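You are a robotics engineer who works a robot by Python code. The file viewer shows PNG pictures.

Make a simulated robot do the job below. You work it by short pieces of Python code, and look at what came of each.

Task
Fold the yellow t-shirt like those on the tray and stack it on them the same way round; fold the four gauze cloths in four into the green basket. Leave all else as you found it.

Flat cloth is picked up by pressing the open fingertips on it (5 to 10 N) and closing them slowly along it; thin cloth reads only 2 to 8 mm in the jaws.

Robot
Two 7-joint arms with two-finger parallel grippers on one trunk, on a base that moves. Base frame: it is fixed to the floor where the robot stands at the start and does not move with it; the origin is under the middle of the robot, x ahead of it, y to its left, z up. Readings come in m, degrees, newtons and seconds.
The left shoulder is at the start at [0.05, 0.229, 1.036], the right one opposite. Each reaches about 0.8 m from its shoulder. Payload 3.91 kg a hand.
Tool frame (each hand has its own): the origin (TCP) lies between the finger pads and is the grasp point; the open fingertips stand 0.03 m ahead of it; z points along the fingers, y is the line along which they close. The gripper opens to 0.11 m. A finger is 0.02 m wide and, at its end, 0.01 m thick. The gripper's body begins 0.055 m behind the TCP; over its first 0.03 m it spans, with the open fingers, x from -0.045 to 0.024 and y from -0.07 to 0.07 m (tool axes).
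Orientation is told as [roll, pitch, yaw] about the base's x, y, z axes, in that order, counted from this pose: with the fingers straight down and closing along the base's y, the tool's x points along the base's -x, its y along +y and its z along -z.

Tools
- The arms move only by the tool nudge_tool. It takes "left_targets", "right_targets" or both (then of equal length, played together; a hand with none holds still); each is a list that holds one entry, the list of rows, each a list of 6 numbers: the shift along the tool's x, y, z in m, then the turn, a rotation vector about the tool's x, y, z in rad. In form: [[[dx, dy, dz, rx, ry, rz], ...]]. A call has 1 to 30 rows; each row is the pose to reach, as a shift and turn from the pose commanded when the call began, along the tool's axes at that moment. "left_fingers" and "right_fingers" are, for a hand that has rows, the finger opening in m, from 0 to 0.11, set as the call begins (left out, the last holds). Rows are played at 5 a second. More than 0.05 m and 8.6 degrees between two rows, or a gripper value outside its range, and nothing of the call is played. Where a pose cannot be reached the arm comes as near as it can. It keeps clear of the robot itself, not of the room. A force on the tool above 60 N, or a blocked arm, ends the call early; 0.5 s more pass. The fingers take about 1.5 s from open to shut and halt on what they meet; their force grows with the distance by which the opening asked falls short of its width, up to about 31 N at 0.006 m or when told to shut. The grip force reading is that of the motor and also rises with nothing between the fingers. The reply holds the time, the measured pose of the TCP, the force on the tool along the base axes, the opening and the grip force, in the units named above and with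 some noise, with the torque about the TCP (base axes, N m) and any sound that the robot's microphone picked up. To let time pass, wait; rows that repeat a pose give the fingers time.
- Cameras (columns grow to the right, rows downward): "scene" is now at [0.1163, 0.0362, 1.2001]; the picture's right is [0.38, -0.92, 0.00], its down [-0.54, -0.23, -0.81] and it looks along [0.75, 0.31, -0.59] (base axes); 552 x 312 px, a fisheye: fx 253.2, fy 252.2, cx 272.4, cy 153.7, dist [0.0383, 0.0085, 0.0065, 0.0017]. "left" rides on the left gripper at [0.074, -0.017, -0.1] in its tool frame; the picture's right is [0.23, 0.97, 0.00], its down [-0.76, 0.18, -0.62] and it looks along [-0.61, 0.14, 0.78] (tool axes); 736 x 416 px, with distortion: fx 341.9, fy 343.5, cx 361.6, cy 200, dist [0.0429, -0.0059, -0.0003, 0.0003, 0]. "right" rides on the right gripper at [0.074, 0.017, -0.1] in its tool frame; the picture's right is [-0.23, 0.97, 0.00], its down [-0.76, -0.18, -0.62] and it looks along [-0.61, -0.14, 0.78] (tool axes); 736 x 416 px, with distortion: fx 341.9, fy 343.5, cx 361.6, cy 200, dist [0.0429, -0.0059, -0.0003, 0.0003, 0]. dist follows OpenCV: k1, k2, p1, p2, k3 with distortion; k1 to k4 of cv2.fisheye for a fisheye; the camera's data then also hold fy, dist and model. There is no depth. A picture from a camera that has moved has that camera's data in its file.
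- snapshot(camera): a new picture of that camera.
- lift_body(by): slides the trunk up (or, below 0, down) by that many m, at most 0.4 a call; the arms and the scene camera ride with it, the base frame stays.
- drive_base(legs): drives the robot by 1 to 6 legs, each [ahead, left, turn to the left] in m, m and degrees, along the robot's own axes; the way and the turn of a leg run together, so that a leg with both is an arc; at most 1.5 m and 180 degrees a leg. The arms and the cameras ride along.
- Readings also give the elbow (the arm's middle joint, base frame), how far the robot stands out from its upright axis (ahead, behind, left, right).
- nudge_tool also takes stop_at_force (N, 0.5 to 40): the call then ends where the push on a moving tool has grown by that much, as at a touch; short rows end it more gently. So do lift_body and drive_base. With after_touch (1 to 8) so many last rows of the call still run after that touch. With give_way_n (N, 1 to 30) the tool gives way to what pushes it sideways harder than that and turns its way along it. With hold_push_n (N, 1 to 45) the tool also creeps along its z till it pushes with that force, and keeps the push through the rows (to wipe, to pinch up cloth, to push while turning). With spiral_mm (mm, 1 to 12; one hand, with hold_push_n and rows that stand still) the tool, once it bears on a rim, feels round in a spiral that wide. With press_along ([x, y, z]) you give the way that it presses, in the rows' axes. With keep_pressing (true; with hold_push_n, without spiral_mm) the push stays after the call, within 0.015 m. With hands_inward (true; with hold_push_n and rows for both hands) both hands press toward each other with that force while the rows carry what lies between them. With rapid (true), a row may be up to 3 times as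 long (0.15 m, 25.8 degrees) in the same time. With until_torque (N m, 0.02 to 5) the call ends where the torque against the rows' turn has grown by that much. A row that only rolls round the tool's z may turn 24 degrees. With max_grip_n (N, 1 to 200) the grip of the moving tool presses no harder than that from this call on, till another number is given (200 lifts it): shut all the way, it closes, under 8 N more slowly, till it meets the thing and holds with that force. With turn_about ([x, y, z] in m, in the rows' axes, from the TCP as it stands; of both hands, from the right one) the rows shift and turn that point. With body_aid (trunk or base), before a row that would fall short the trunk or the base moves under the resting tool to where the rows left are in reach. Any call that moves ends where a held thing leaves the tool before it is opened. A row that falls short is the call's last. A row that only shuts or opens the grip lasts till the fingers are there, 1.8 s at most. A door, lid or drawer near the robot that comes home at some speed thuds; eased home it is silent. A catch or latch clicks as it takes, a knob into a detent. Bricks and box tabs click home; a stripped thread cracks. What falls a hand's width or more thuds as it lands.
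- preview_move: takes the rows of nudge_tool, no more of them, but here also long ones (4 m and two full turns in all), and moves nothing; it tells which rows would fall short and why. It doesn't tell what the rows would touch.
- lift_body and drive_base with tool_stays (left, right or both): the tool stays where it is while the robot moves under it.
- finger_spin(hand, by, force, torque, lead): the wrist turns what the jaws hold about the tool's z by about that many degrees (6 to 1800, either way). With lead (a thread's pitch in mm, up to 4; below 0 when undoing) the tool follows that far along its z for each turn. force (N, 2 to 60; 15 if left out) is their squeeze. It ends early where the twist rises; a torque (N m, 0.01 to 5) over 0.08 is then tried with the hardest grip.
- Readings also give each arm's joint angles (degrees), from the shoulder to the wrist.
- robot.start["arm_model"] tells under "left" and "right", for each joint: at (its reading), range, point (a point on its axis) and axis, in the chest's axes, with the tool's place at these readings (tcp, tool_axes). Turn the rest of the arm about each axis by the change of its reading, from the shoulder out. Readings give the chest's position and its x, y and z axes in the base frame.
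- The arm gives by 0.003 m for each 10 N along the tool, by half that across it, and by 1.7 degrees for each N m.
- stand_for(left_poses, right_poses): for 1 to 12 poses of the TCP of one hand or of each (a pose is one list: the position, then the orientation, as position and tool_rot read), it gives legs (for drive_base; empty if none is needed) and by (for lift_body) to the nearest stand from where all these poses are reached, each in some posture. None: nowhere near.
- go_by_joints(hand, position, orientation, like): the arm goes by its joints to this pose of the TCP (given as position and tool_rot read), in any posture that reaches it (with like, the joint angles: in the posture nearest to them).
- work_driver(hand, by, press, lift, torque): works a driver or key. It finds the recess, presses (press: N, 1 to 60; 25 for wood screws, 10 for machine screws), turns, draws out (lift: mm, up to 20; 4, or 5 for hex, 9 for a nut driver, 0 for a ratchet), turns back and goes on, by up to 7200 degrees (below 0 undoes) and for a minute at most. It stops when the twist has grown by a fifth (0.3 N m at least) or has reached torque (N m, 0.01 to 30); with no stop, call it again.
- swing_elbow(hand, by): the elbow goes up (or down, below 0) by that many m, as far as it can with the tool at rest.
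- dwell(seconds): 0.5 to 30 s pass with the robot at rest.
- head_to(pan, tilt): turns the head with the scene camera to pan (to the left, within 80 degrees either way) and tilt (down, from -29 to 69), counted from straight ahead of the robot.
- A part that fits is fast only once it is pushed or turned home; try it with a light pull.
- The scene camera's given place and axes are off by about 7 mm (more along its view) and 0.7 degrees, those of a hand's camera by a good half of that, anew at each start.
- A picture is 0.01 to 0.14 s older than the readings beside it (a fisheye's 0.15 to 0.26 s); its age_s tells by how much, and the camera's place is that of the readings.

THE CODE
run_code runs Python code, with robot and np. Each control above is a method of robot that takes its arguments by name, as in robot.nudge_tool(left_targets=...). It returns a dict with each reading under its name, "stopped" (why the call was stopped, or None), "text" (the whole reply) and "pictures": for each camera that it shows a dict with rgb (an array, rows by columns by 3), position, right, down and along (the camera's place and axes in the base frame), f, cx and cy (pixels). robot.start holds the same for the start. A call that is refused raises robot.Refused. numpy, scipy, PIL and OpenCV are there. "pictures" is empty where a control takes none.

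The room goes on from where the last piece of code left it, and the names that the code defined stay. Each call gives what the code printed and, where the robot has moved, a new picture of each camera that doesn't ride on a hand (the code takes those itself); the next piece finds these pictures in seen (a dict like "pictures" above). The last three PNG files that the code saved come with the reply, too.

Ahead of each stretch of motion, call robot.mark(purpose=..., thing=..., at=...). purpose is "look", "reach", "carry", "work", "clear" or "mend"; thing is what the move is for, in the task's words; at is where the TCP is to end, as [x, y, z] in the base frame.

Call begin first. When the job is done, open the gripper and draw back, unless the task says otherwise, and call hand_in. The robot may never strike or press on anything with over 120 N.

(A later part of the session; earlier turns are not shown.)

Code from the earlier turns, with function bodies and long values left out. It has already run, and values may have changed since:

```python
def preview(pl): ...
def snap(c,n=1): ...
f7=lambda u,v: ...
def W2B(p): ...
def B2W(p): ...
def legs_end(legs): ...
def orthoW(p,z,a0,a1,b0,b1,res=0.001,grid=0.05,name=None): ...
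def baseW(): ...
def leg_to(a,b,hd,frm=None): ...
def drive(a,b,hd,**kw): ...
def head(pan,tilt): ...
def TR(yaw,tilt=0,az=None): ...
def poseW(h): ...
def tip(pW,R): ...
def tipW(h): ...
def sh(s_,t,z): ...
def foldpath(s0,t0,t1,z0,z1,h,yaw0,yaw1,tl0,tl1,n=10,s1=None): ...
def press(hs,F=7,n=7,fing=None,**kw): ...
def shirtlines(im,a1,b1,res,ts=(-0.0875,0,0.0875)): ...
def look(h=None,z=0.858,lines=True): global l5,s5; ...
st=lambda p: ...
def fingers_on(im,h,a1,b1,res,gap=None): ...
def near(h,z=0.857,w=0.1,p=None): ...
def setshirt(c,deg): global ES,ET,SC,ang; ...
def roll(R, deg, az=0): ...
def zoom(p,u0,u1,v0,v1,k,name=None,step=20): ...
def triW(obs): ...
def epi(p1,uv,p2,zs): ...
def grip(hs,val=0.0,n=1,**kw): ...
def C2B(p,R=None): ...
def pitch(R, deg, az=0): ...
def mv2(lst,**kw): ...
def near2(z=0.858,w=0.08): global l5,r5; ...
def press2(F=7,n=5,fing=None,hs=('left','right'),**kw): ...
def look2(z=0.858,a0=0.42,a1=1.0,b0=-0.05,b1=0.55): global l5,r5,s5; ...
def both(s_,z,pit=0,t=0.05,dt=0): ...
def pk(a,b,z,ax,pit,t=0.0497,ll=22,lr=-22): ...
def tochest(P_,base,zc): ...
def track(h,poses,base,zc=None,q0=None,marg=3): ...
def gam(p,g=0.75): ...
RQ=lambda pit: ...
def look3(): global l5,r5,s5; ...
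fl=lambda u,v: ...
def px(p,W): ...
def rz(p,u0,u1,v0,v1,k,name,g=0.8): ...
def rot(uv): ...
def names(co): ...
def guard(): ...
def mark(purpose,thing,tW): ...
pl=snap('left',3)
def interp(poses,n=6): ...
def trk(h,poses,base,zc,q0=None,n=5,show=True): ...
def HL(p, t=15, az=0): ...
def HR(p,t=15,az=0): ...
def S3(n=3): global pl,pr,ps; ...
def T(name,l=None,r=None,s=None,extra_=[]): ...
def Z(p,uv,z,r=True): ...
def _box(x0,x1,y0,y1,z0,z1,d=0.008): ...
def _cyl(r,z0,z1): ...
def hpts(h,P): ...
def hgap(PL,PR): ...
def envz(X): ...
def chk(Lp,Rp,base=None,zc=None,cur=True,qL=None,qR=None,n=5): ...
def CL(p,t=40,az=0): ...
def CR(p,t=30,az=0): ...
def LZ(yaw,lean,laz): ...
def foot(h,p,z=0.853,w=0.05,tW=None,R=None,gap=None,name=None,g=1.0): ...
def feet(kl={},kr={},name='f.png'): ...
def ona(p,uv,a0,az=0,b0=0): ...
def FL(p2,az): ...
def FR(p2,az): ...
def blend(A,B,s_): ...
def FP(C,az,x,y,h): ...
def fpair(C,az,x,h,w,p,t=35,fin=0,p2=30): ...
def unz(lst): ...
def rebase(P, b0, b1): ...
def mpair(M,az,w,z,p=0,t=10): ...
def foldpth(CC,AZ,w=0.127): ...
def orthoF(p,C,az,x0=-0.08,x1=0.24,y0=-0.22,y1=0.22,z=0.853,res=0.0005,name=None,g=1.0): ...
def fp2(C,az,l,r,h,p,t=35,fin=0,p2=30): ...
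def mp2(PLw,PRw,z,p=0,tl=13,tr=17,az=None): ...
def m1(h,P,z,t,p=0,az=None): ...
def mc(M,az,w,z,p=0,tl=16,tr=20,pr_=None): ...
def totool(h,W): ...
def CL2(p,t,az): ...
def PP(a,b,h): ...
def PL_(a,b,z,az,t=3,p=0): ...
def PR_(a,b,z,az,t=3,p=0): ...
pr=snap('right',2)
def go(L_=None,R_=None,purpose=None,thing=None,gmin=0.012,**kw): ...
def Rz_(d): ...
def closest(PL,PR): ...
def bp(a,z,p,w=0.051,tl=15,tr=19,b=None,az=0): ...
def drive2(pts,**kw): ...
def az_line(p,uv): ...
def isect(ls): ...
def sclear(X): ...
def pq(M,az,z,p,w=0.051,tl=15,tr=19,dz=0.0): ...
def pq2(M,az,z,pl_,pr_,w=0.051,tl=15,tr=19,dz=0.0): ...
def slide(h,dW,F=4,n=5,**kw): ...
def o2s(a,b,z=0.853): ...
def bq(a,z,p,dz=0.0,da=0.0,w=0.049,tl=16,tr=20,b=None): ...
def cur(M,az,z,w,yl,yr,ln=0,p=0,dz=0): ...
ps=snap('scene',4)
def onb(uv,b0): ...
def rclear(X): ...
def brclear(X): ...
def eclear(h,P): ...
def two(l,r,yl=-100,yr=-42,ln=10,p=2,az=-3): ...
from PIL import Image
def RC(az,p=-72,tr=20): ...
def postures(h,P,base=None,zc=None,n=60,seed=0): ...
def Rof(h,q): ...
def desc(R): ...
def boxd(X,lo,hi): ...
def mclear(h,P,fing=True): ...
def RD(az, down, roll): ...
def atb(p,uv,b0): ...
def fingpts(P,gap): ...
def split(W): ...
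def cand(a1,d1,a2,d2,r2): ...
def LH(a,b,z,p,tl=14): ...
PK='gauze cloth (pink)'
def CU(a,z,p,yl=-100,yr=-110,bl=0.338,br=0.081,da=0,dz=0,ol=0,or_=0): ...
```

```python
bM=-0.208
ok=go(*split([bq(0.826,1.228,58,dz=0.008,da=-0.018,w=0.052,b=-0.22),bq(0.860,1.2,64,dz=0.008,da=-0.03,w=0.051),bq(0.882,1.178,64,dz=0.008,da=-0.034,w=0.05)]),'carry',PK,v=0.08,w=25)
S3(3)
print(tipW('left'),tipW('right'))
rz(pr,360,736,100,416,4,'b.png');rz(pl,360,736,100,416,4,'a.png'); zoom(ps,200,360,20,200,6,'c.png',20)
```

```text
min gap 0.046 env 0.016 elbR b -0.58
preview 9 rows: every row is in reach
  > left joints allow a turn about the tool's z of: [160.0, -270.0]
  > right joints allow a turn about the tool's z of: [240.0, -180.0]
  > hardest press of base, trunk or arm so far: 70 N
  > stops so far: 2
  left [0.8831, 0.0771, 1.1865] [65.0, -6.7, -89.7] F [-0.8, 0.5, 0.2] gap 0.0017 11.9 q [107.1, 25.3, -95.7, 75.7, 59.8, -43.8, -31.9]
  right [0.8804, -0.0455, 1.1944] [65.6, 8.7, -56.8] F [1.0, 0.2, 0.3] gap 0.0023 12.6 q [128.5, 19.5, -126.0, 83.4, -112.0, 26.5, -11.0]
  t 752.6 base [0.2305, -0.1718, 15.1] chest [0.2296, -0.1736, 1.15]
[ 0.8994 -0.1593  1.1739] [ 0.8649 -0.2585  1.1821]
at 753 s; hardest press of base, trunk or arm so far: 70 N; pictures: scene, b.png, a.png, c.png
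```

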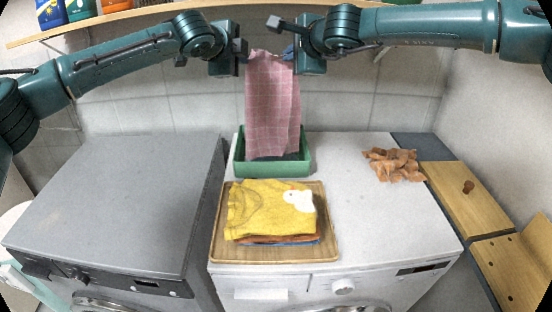

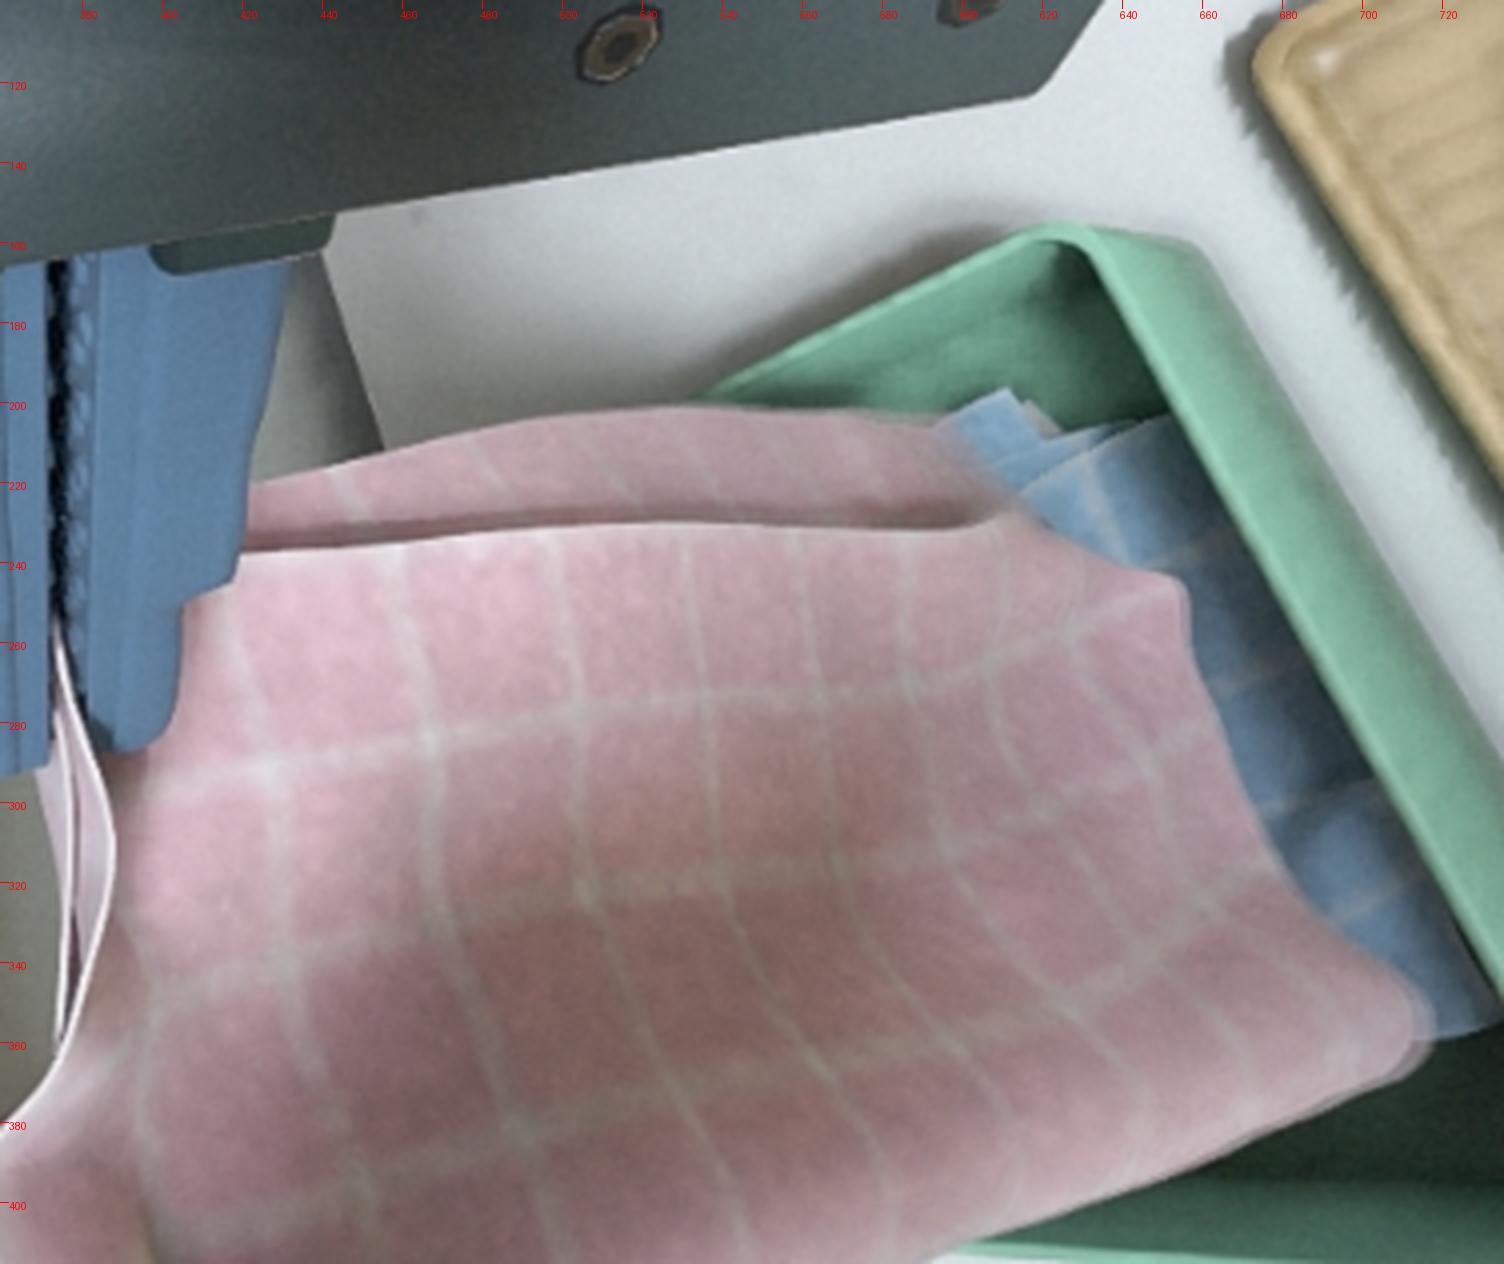

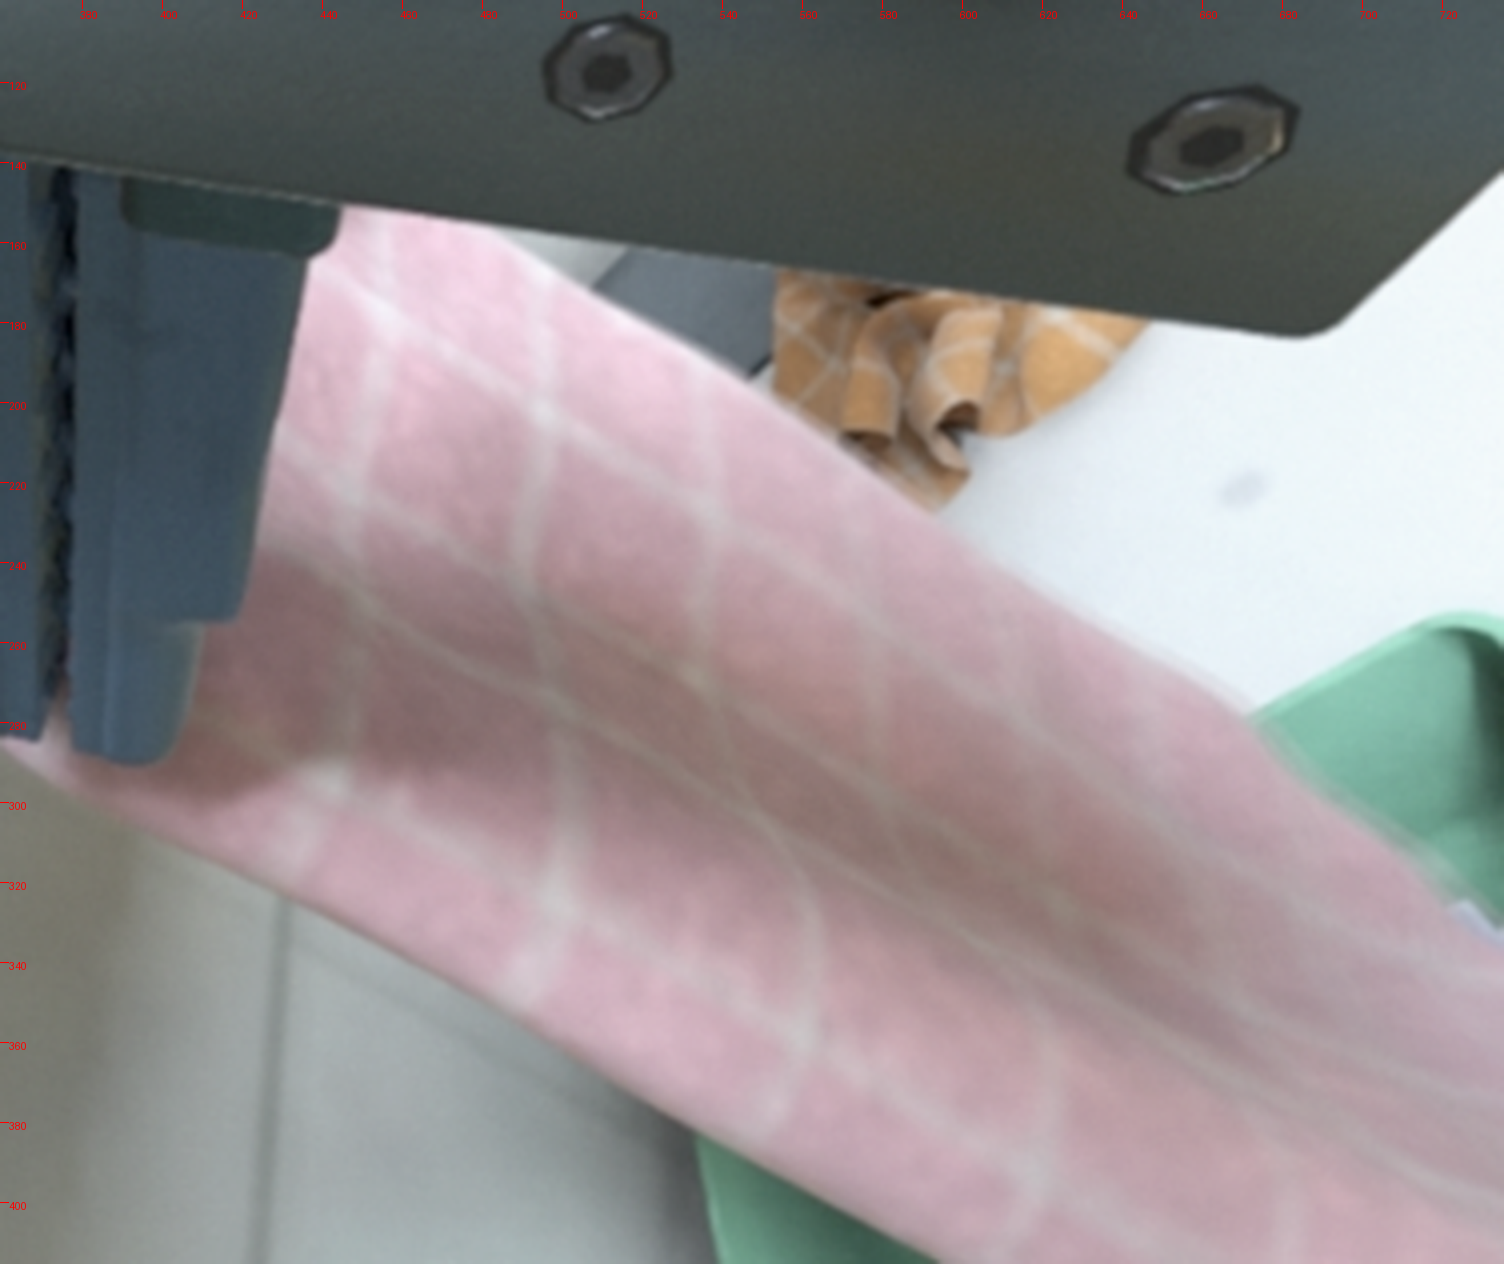

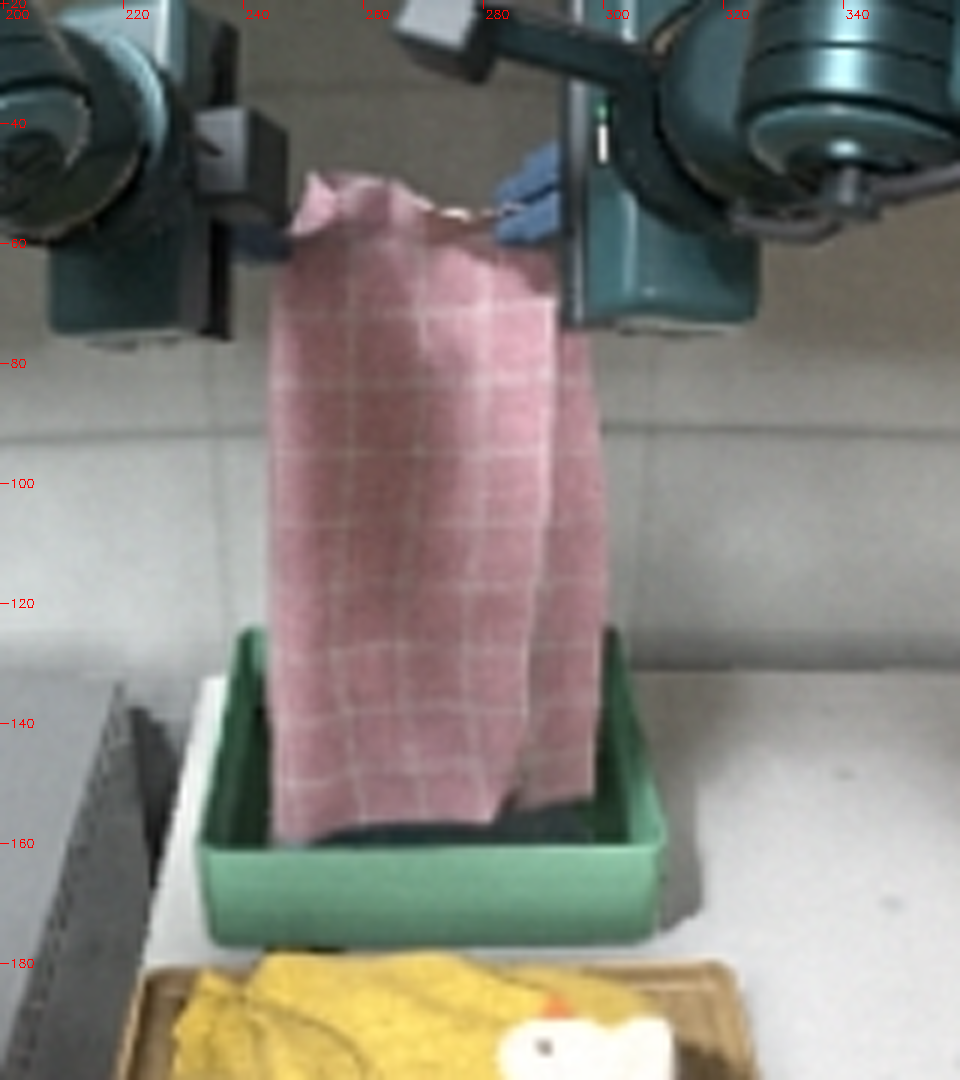

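```python
S3(3)
rz(pr,540,736,160,416,5,'b.png'); zoom(ps,230,310,120,180,12,'c.png',10)
```

```text
at 754 s; hardest press of base, trunk or arm so far: 70 N; pictures: b.png, c.png
```

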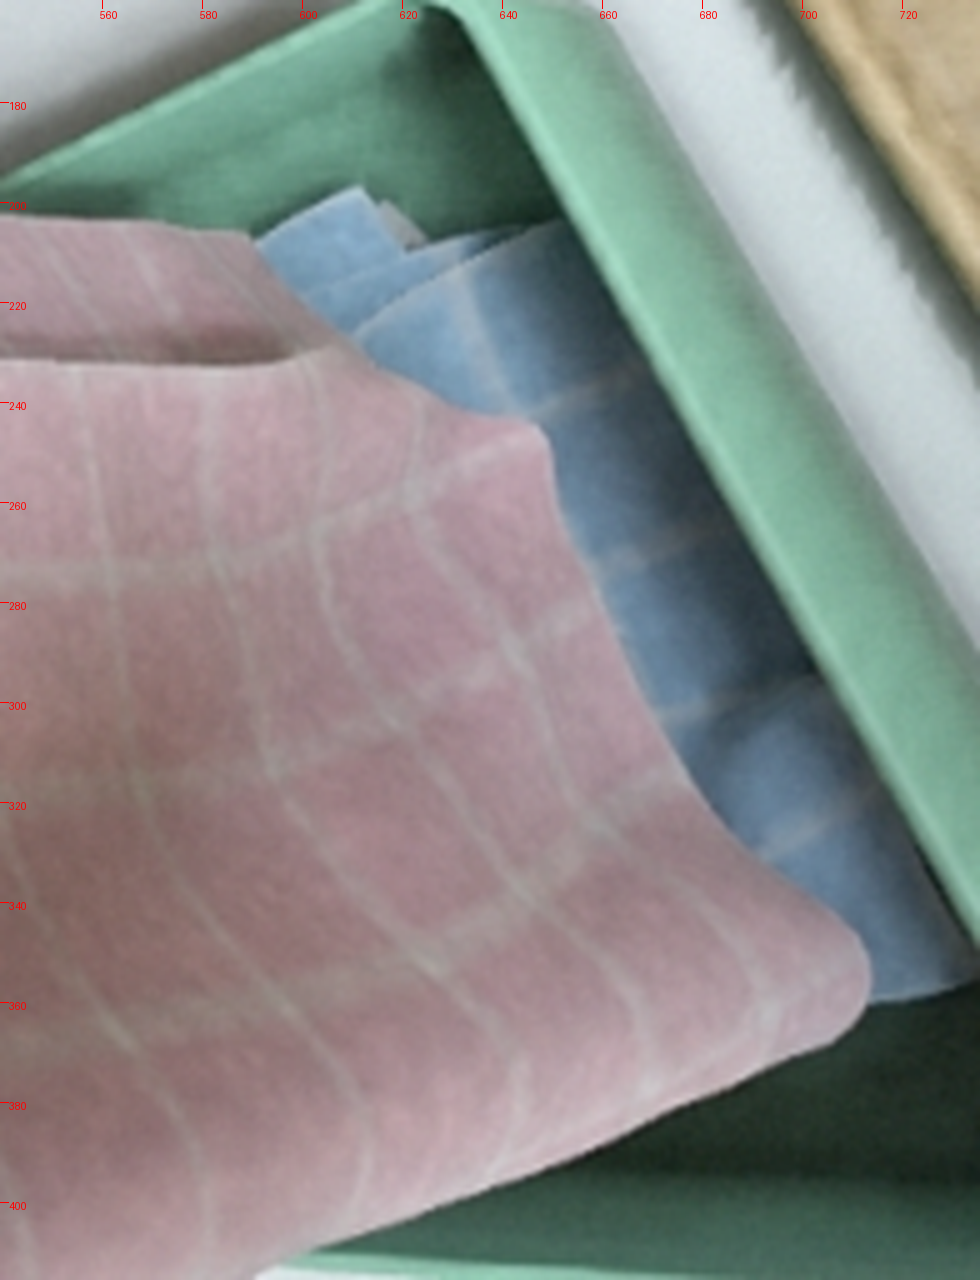

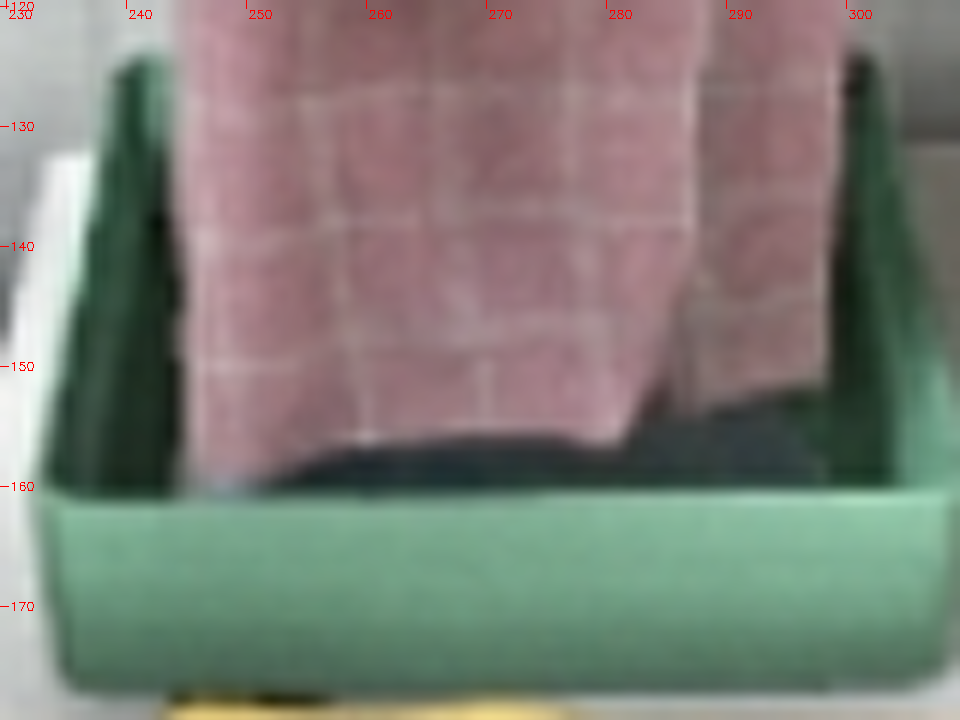

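```python
T('fold bottom',r=(712,357),s=(247.5,160.5))
T('line3',r=(675,312),s=(260,156.3))
T('line2',r=(658,279),s=(270,155.5))
T('line1',r=(647,244),s=(280.5,156.3))
T('near corner',r=(607,228),s=(285,151))
T('far corner',r=(590,206.5),s=(298.3,151.3))
for n_,uv in [('blueA',(611,197)),('blueB',(652,204))]: print(n_,Z(pr,uv,0.868))
```

```text
fold bottom [ 0.8643 -0.1581  0.8992] [0.0024, 0.0024]
line3 [ 0.8688 -0.1936  0.9106] [0.0029, 0.0029]
line2 [ 0.8678 -0.2207  0.9143] [0.0024, 0.0024]
line1 [ 0.8636 -0.2492  0.9149] [0.0023, 0.0023]
near corner [ 0.8835 -0.2664  0.9197] [0.0066, 0.0066]
far corner [ 0.8935 -0.298   0.911 ] [0.0003, 0.0003]
blueA [ 0.8908 -0.3067  0.868 ]
blueB [ 0.863  -0.2871  0.868 ]
at 754 s; hardest press of base, trunk or arm so far: 70 N; pictures: none, as the robot has not moved
```

```python
ok=go(*split([bq(0.885,1.142,61,dz=0.006,da=-0.032,w=0.05),bq(0.899,1.118,59,dz=0.005,da=-0.024,w=0.05),bq(0.934,1.085,59,dz=0.004,da=-0.014,w=0.051)]),'work',PK,v=0.06,w=25)
S3(3)
print(tipW('left'),tipW('right'))
rz(pr,360,736,100,416,4,'b.png');rz(pl,360,736,100,416,4,'a.png'); zoom(ps,210,330,60,190,8,'c.png',20)
```

```text
min gap 0.043 env 0.022 elbR b -0.54
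preview 11 rows: every row is in reach
  > left joints allow a turn about the tool's z of: [140.0, -270.0]
  > right joints allow a turn about the tool's z of: [250.0, -140.0]
  > hardest press of base, trunk or arm so far: 70 N
  > stops so far: 2
  left [0.9232, 0.0899, 1.0982] [59.8, -8.5, -89.1] F [-0.6, 0.8, 0.1] gap 0.0017 11.6 q [97.8, 19.7, -96.3, 62.1, 64.0, -37.2, -39.8]
  right [0.9411, -0.0299, 1.1014] [60.7, 10.3, -58.1] F [1.1, 0.7, 0.7] gap 0.0023 12.7 q [112.0, 13.9, -123.3, 64.9, -103.2, 22.5, -26.5]
  t 756.7 base [0.2305, -0.1718, 15.1] chest [0.2296, -0.1735, 1.1501]
[ 0.9402 -0.1573  1.0833] [ 0.9265 -0.2591  1.087 ]
at 757 s; hardest press of base, trunk or arm so far: 70 N; pictures: scene, b.png, a.png, c.png
```

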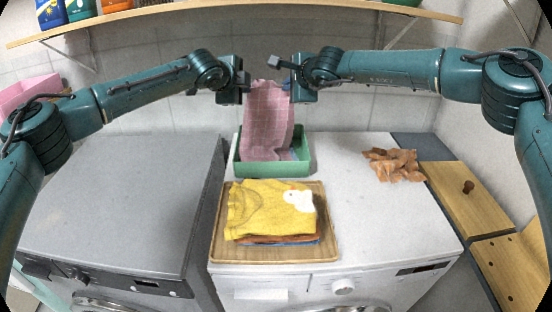

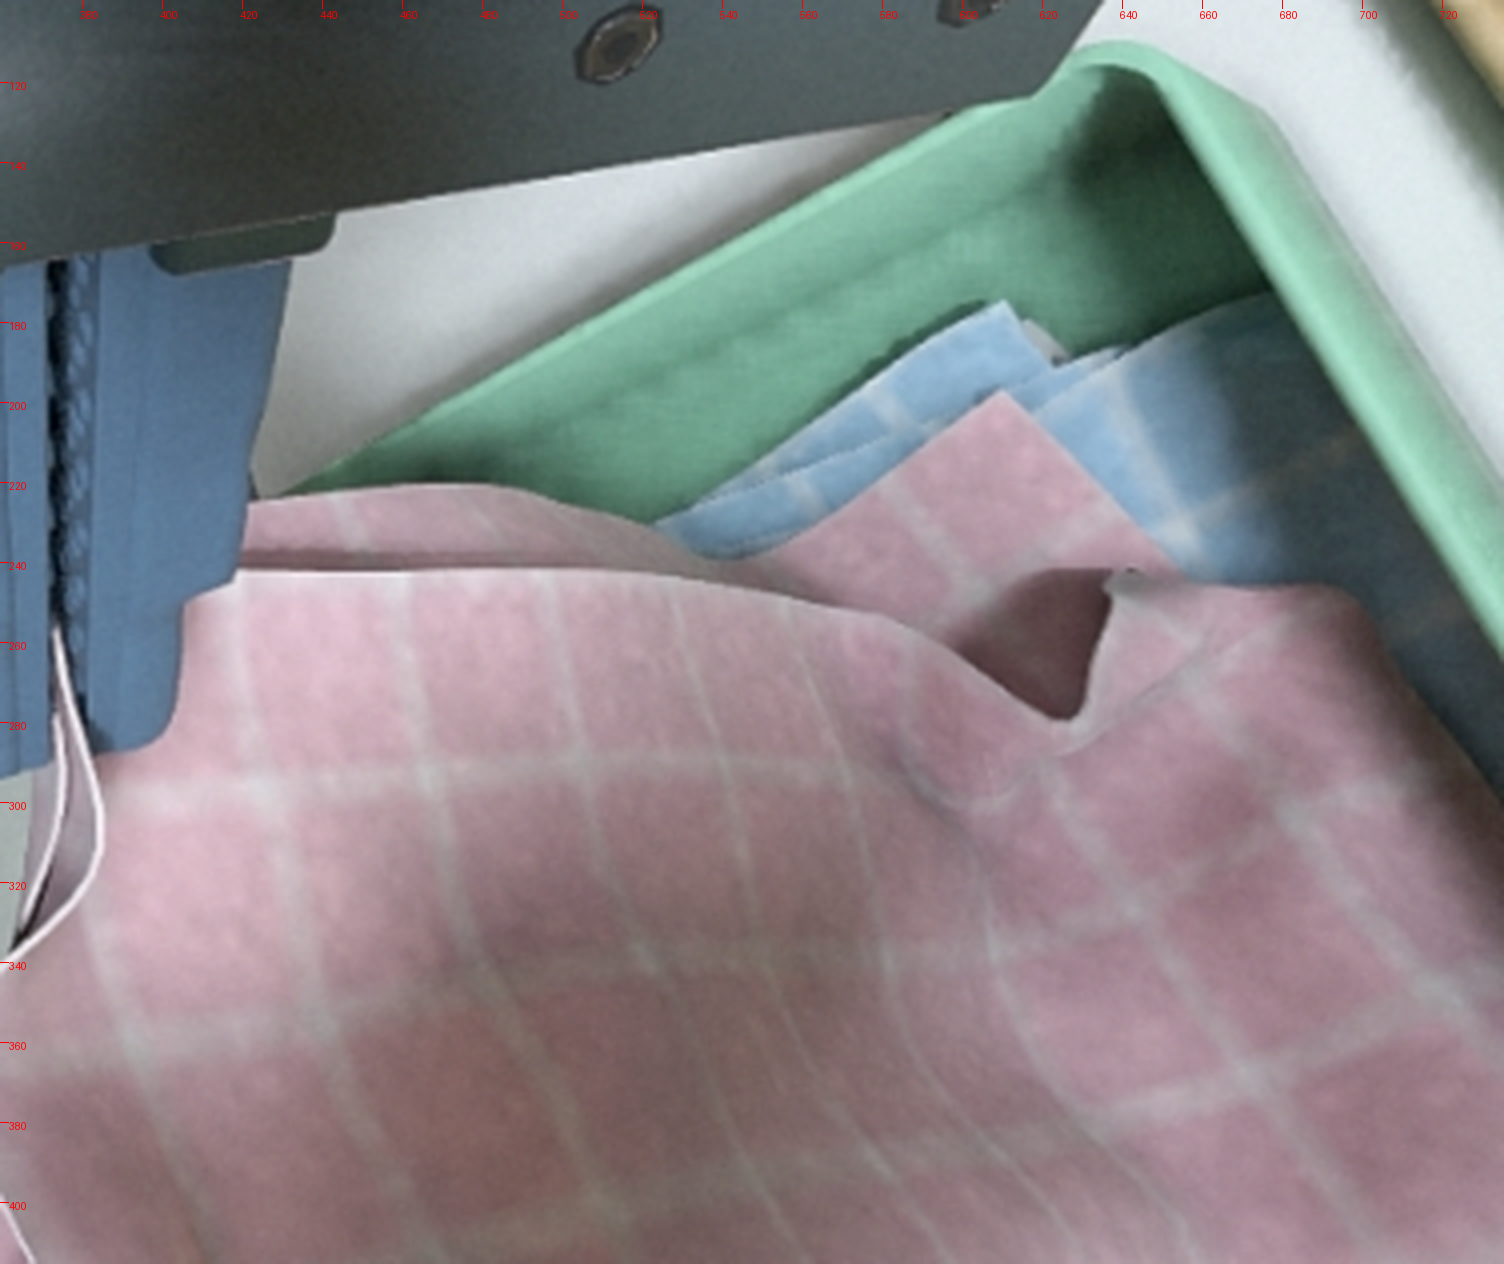

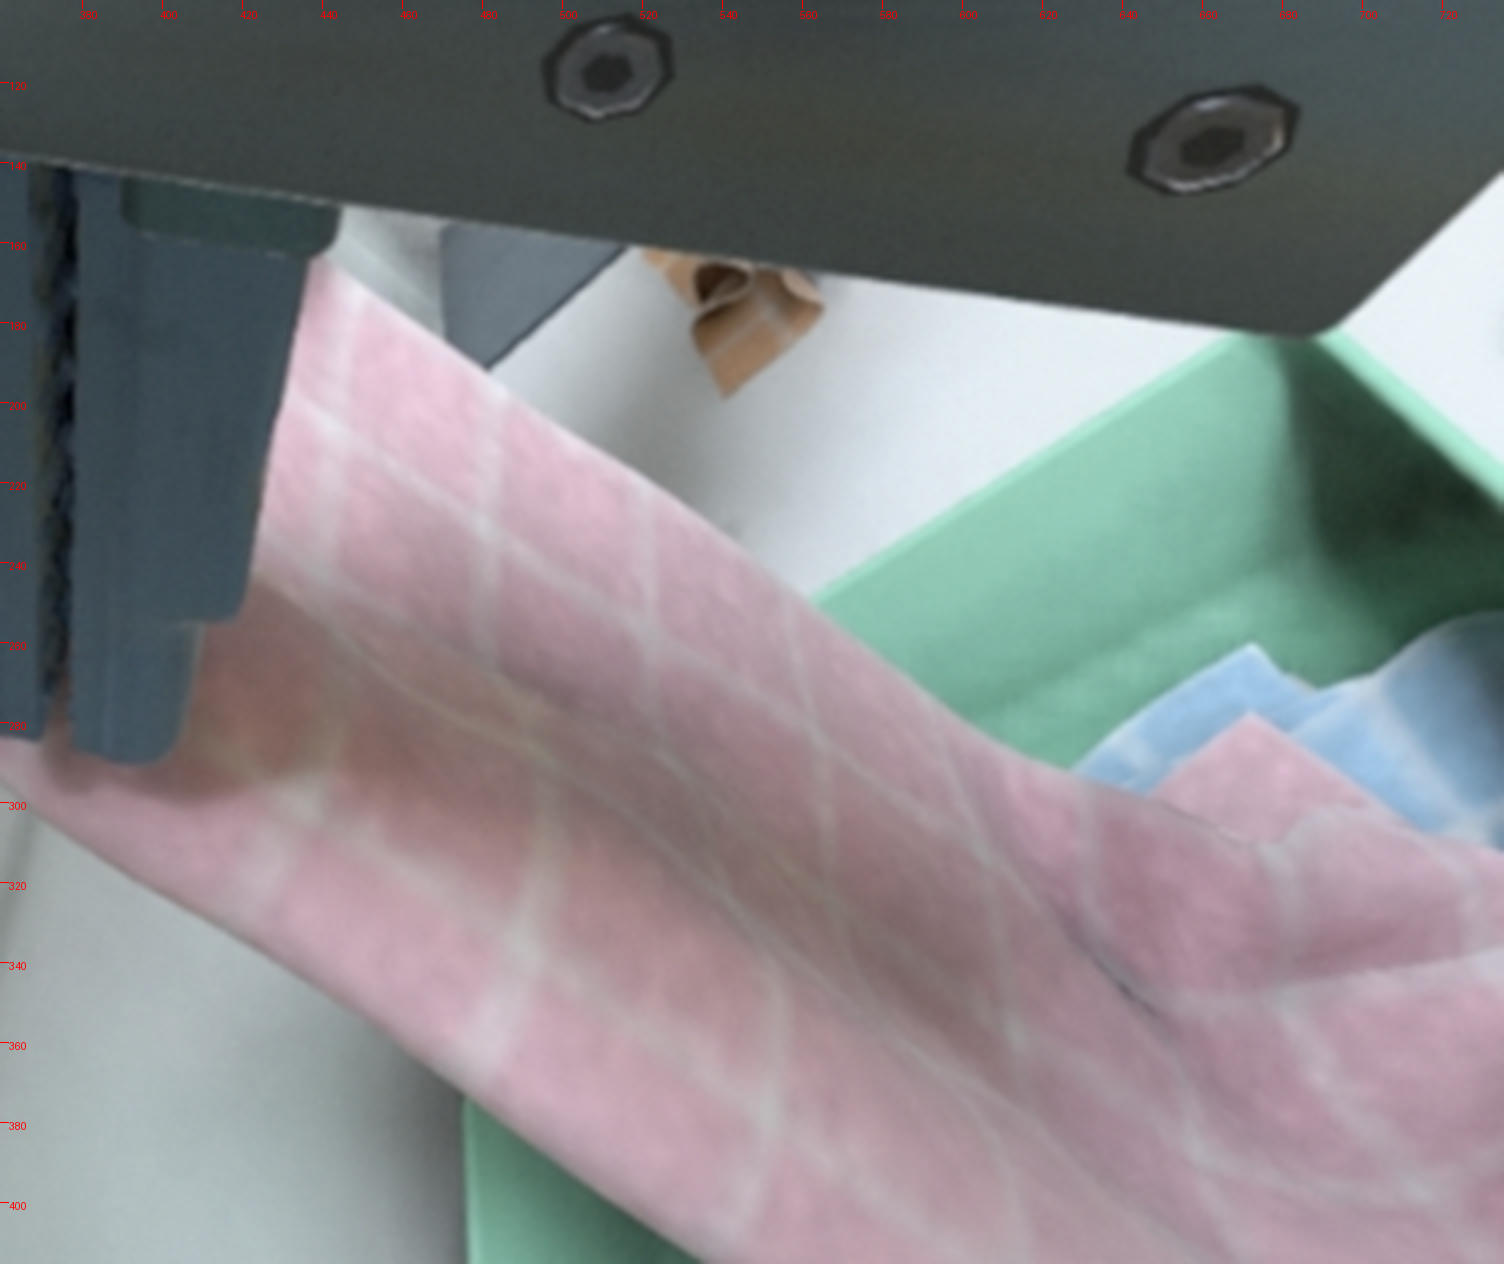

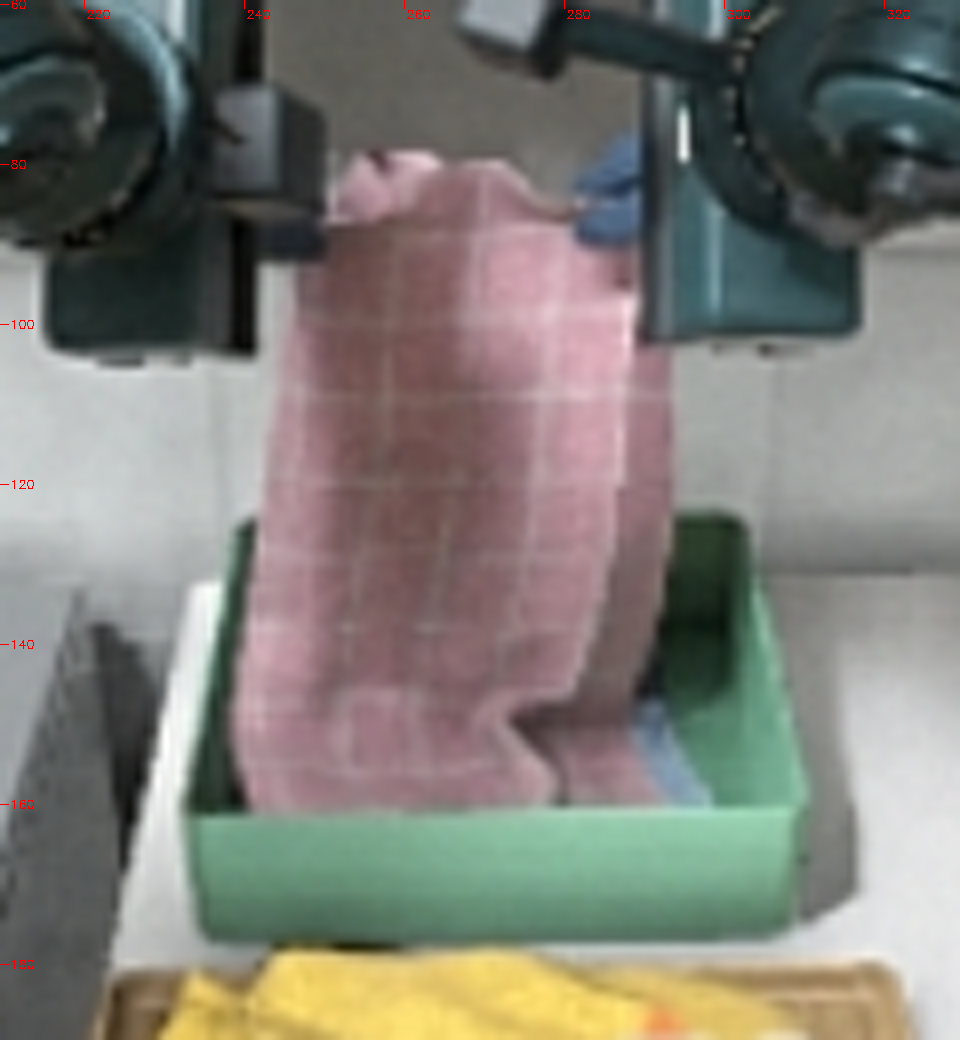

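```python
S3(3)
T('far corner',r=(610,197),l=(672,277))
T('tuck tip',r=(640,241),l=(697,300))
T('edge apex',r=(626,279),s=(273,149.5))
T('x1',r=(621,292),l=(682,348))
T('x2',r=(659,269),l=(727,340))
print('fold left',ona(ps,(238.5,150),0.90),ona(ps,(241,160),0.88))
a=orthoW(pr,0.875,0.83,1.06,-0.33,-0.11,res=0.0003,grid=0.05); Image.fromarray(a).save('b.png')
a=orthoW(ps,0.875,0.83,1.06,-0.33,-0.11,res=0.0003,grid=0.05); Image.fromarray(a).save('c.png')
```

```text
far corner [ 0.8972 -0.2906  0.8641] [0.0013, 0.0013]
tuck tip [ 0.8889 -0.252   0.8792] [0.0005, 0.0005]
edge apex [ 0.8953 -0.2282  0.9159] [0.0017, 0.0017]
x1 [ 0.91   -0.2213  0.885 ] [0.0017, 0.0017]
x2 [ 0.8907 -0.2311  0.8649] [0.0001, 0.0001]
fold left [ 0.9    -0.1275  0.9109] [ 0.88   -0.1353  0.8899]
at 757 s; hardest press of base, trunk or arm so far: 70 N; pictures: b.png, c.png
```

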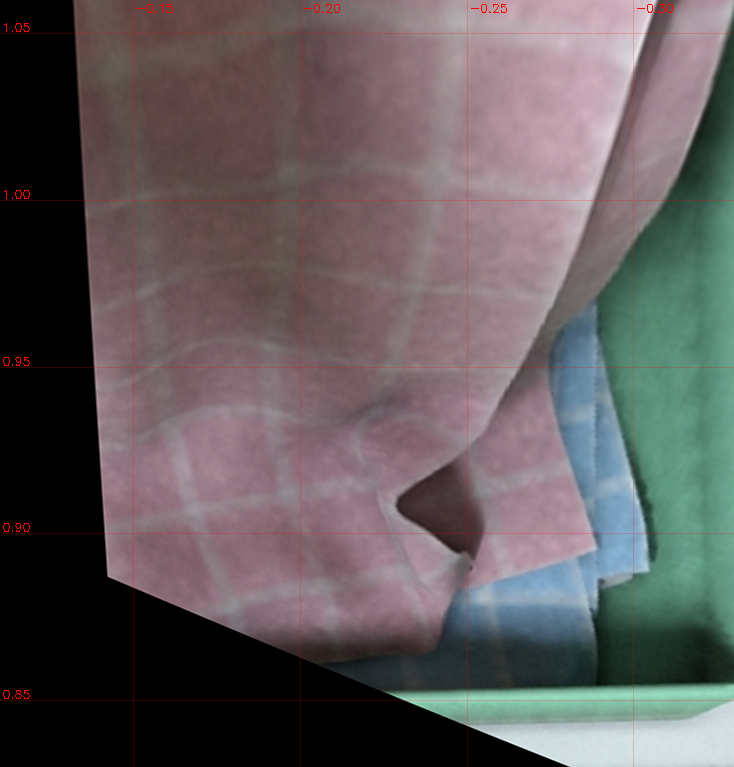

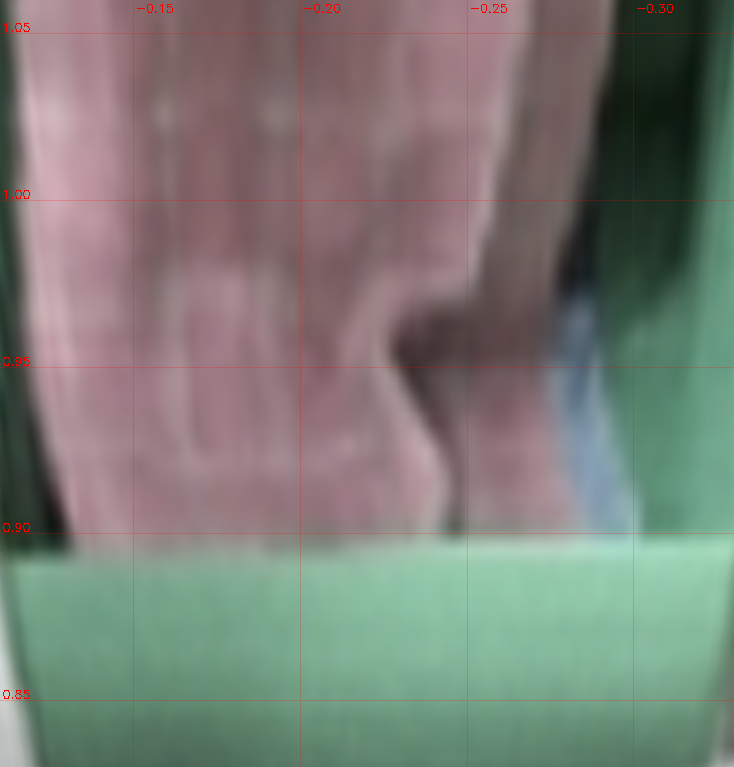

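```python
print(Z(ps,(262,178.5),0.94,False),Z(ps,(270,160.6),0.909,False))
bM=-0.218
ok=go(*split([bq(0.903,1.14,60,dz=0.006,da=-0.022,w=0.05,b=-0.211),bq(0.885,1.19,64,dz=0.006,da=-0.028,w=0.05,b=-0.214),bq(0.853,1.207,62,dz=0.006,da=-0.03,w=0.05),bq(0.828,1.2,60,dz=0.006,da=-0.03,w=0.05),bq(0.824,1.163,58,dz=0.006,da=-0.03,w=0.05)]),'mend',PK,v=0.07,w=25)
S3(3);S3(3)
print(tipW('left'),tipW('right'))
rz(pr,360,736,100,416,4,'b.png'); zoom(ps,210,330,40,200,7,'c.png',20)
```

```text
[ 0.7408 -0.2014  0.94  ] [ 0.8517 -0.2184  0.909 ]
min gap 0.043 env 0.009 elbR b -0.58
preview 17 rows: every row is in reach
  > left joints allow a turn about the tool's z of: [160.0, -260.0]
  > right joints allow a turn about the tool's z of: [200.0, -170.0]
  > hardest press of base, trunk or arm so far: 70 N
  > stops so far: 2
  left [0.8285, 0.0539, 1.1747] [59.0, -8.2, -88.8] F [-0.6, 0.7, 0.1] gap 0.0017 12.1 q [109.2, 29.6, -94.9, 89.1, 61.6, -52.8, -25.6]
  right [0.8306, -0.0684, 1.1815] [59.2, 10.2, -58.1] F [1.1, 0.3, 0.5] gap 0.0023 13.0 q [131.9, 25.5, -123.4, 95.3, -107.1, 33.6, -12.3]
  t 760.7 base [0.2305, -0.1718, 15.1] chest [0.2296, -0.1735, 1.1498]
[ 0.8393 -0.1677  1.1594] [ 0.8094 -0.2681  1.1664]
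at 761 s; hardest press of base, trunk or arm so far: 70 N; pictures: scene, b.png, c.png
```

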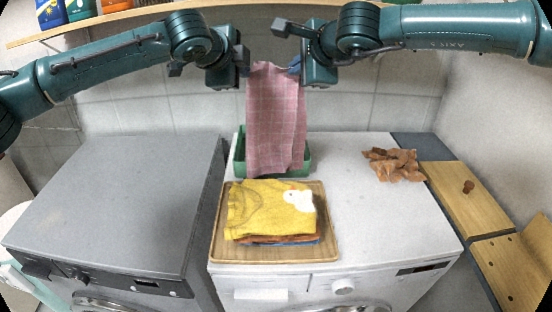

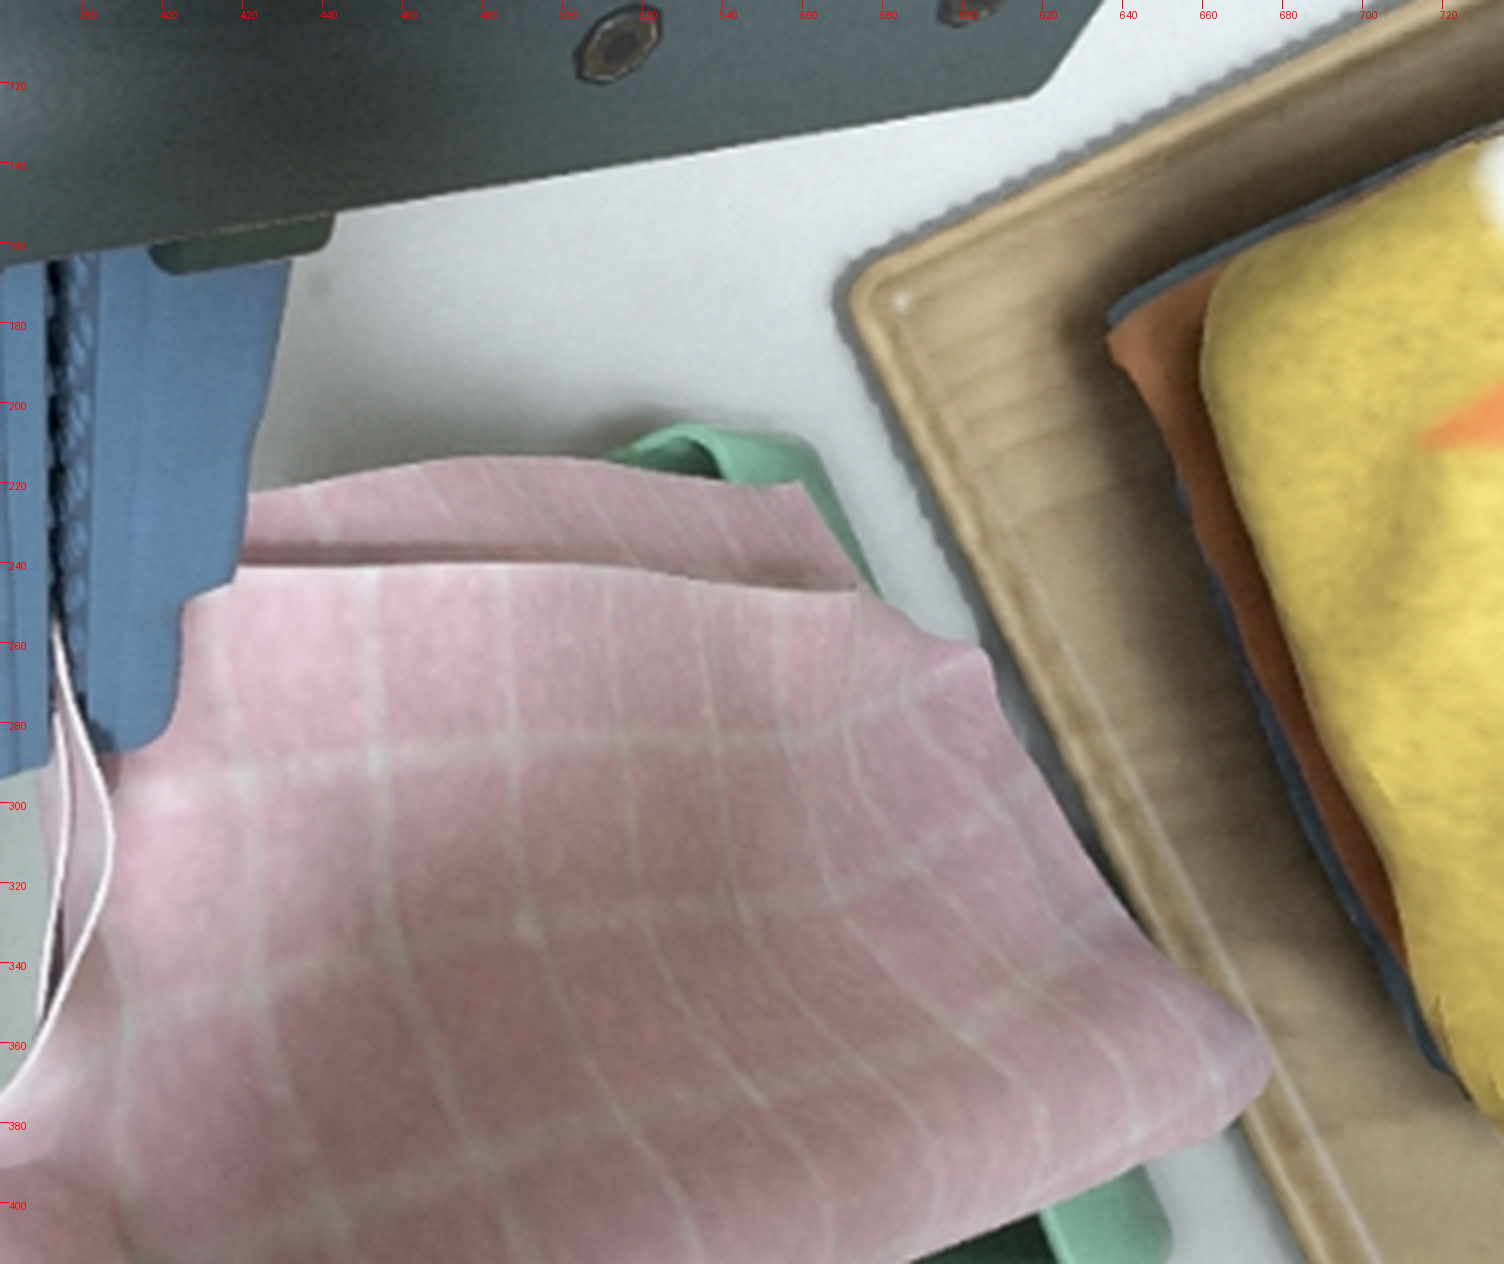

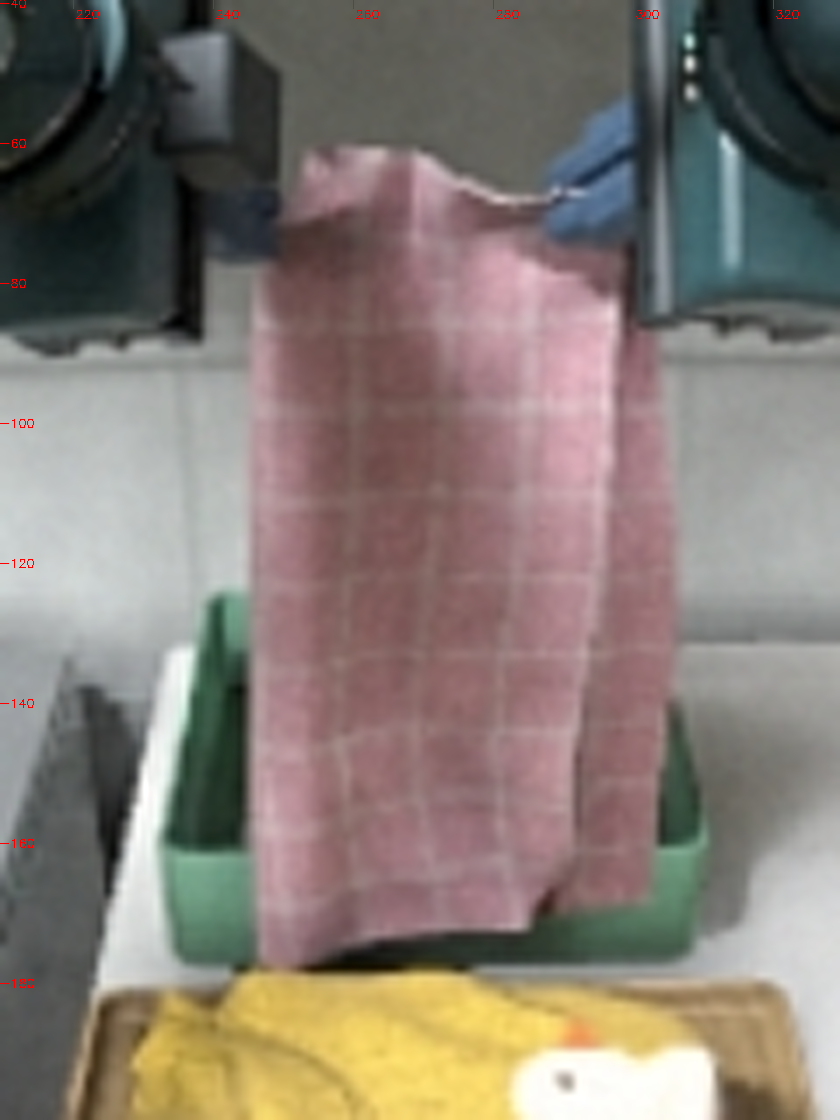

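```python
ok=go(*split([bq(0.858,1.137,58,dz=0.004,da=-0.022,w=0.05),bq(0.893,1.103,58,dz=0.003,da=-0.012,w=0.051),bq(0.925,1.07,59,dz=0.002,da=-0.006,w=0.051)]),'work',PK,v=0.06,w=25)
S3(3)
print(tipW('left'),tipW('right'))
rz(pr,360,736,100,416,4,'b.png');rz(pl,360,736,100,416,4,'a.png'); zoom(ps,210,330,60,190,8,'c.png',20)
```

```text
min gap 0.043 env 0.057 elbR b -0.57
preview 14 rows: every row is in reach
  > left joints allow a turn about the tool's z of: [160.0, -270.0]
  > right joints allow a turn about the tool's z of: [250.0, -170.0]
  > hardest press of base, trunk or arm so far: 70 N
  > stops so far: 2
  left [0.9137, 0.0769, 1.0843] [60.1, -8.2, -89.0] F [-0.7, 0.7, 0.1] gap 0.0017 12.4 q [97.6, 20.4, -98.3, 66.8, 58.2, -37.5, -32.2]
  right [0.9392, -0.0405, 1.0855] [60.6, 10.4, -57.8] F [1.0, 0.4, 0.3] gap 0.0023 12.6 q [110.3, 16.5, -122.2, 67.7, -109.3, 22.1, -22.9]
  t 764.7 base [0.2305, -0.1718, 15.1] chest [0.2297, -0.1736, 1.1509]
[ 0.9278 -0.1673  1.0695] [ 0.9218 -0.2687  1.071 ]
at 765 s; hardest press of base, trunk or arm so far: 70 N; pictures: scene, b.png, a.png, c.png
```

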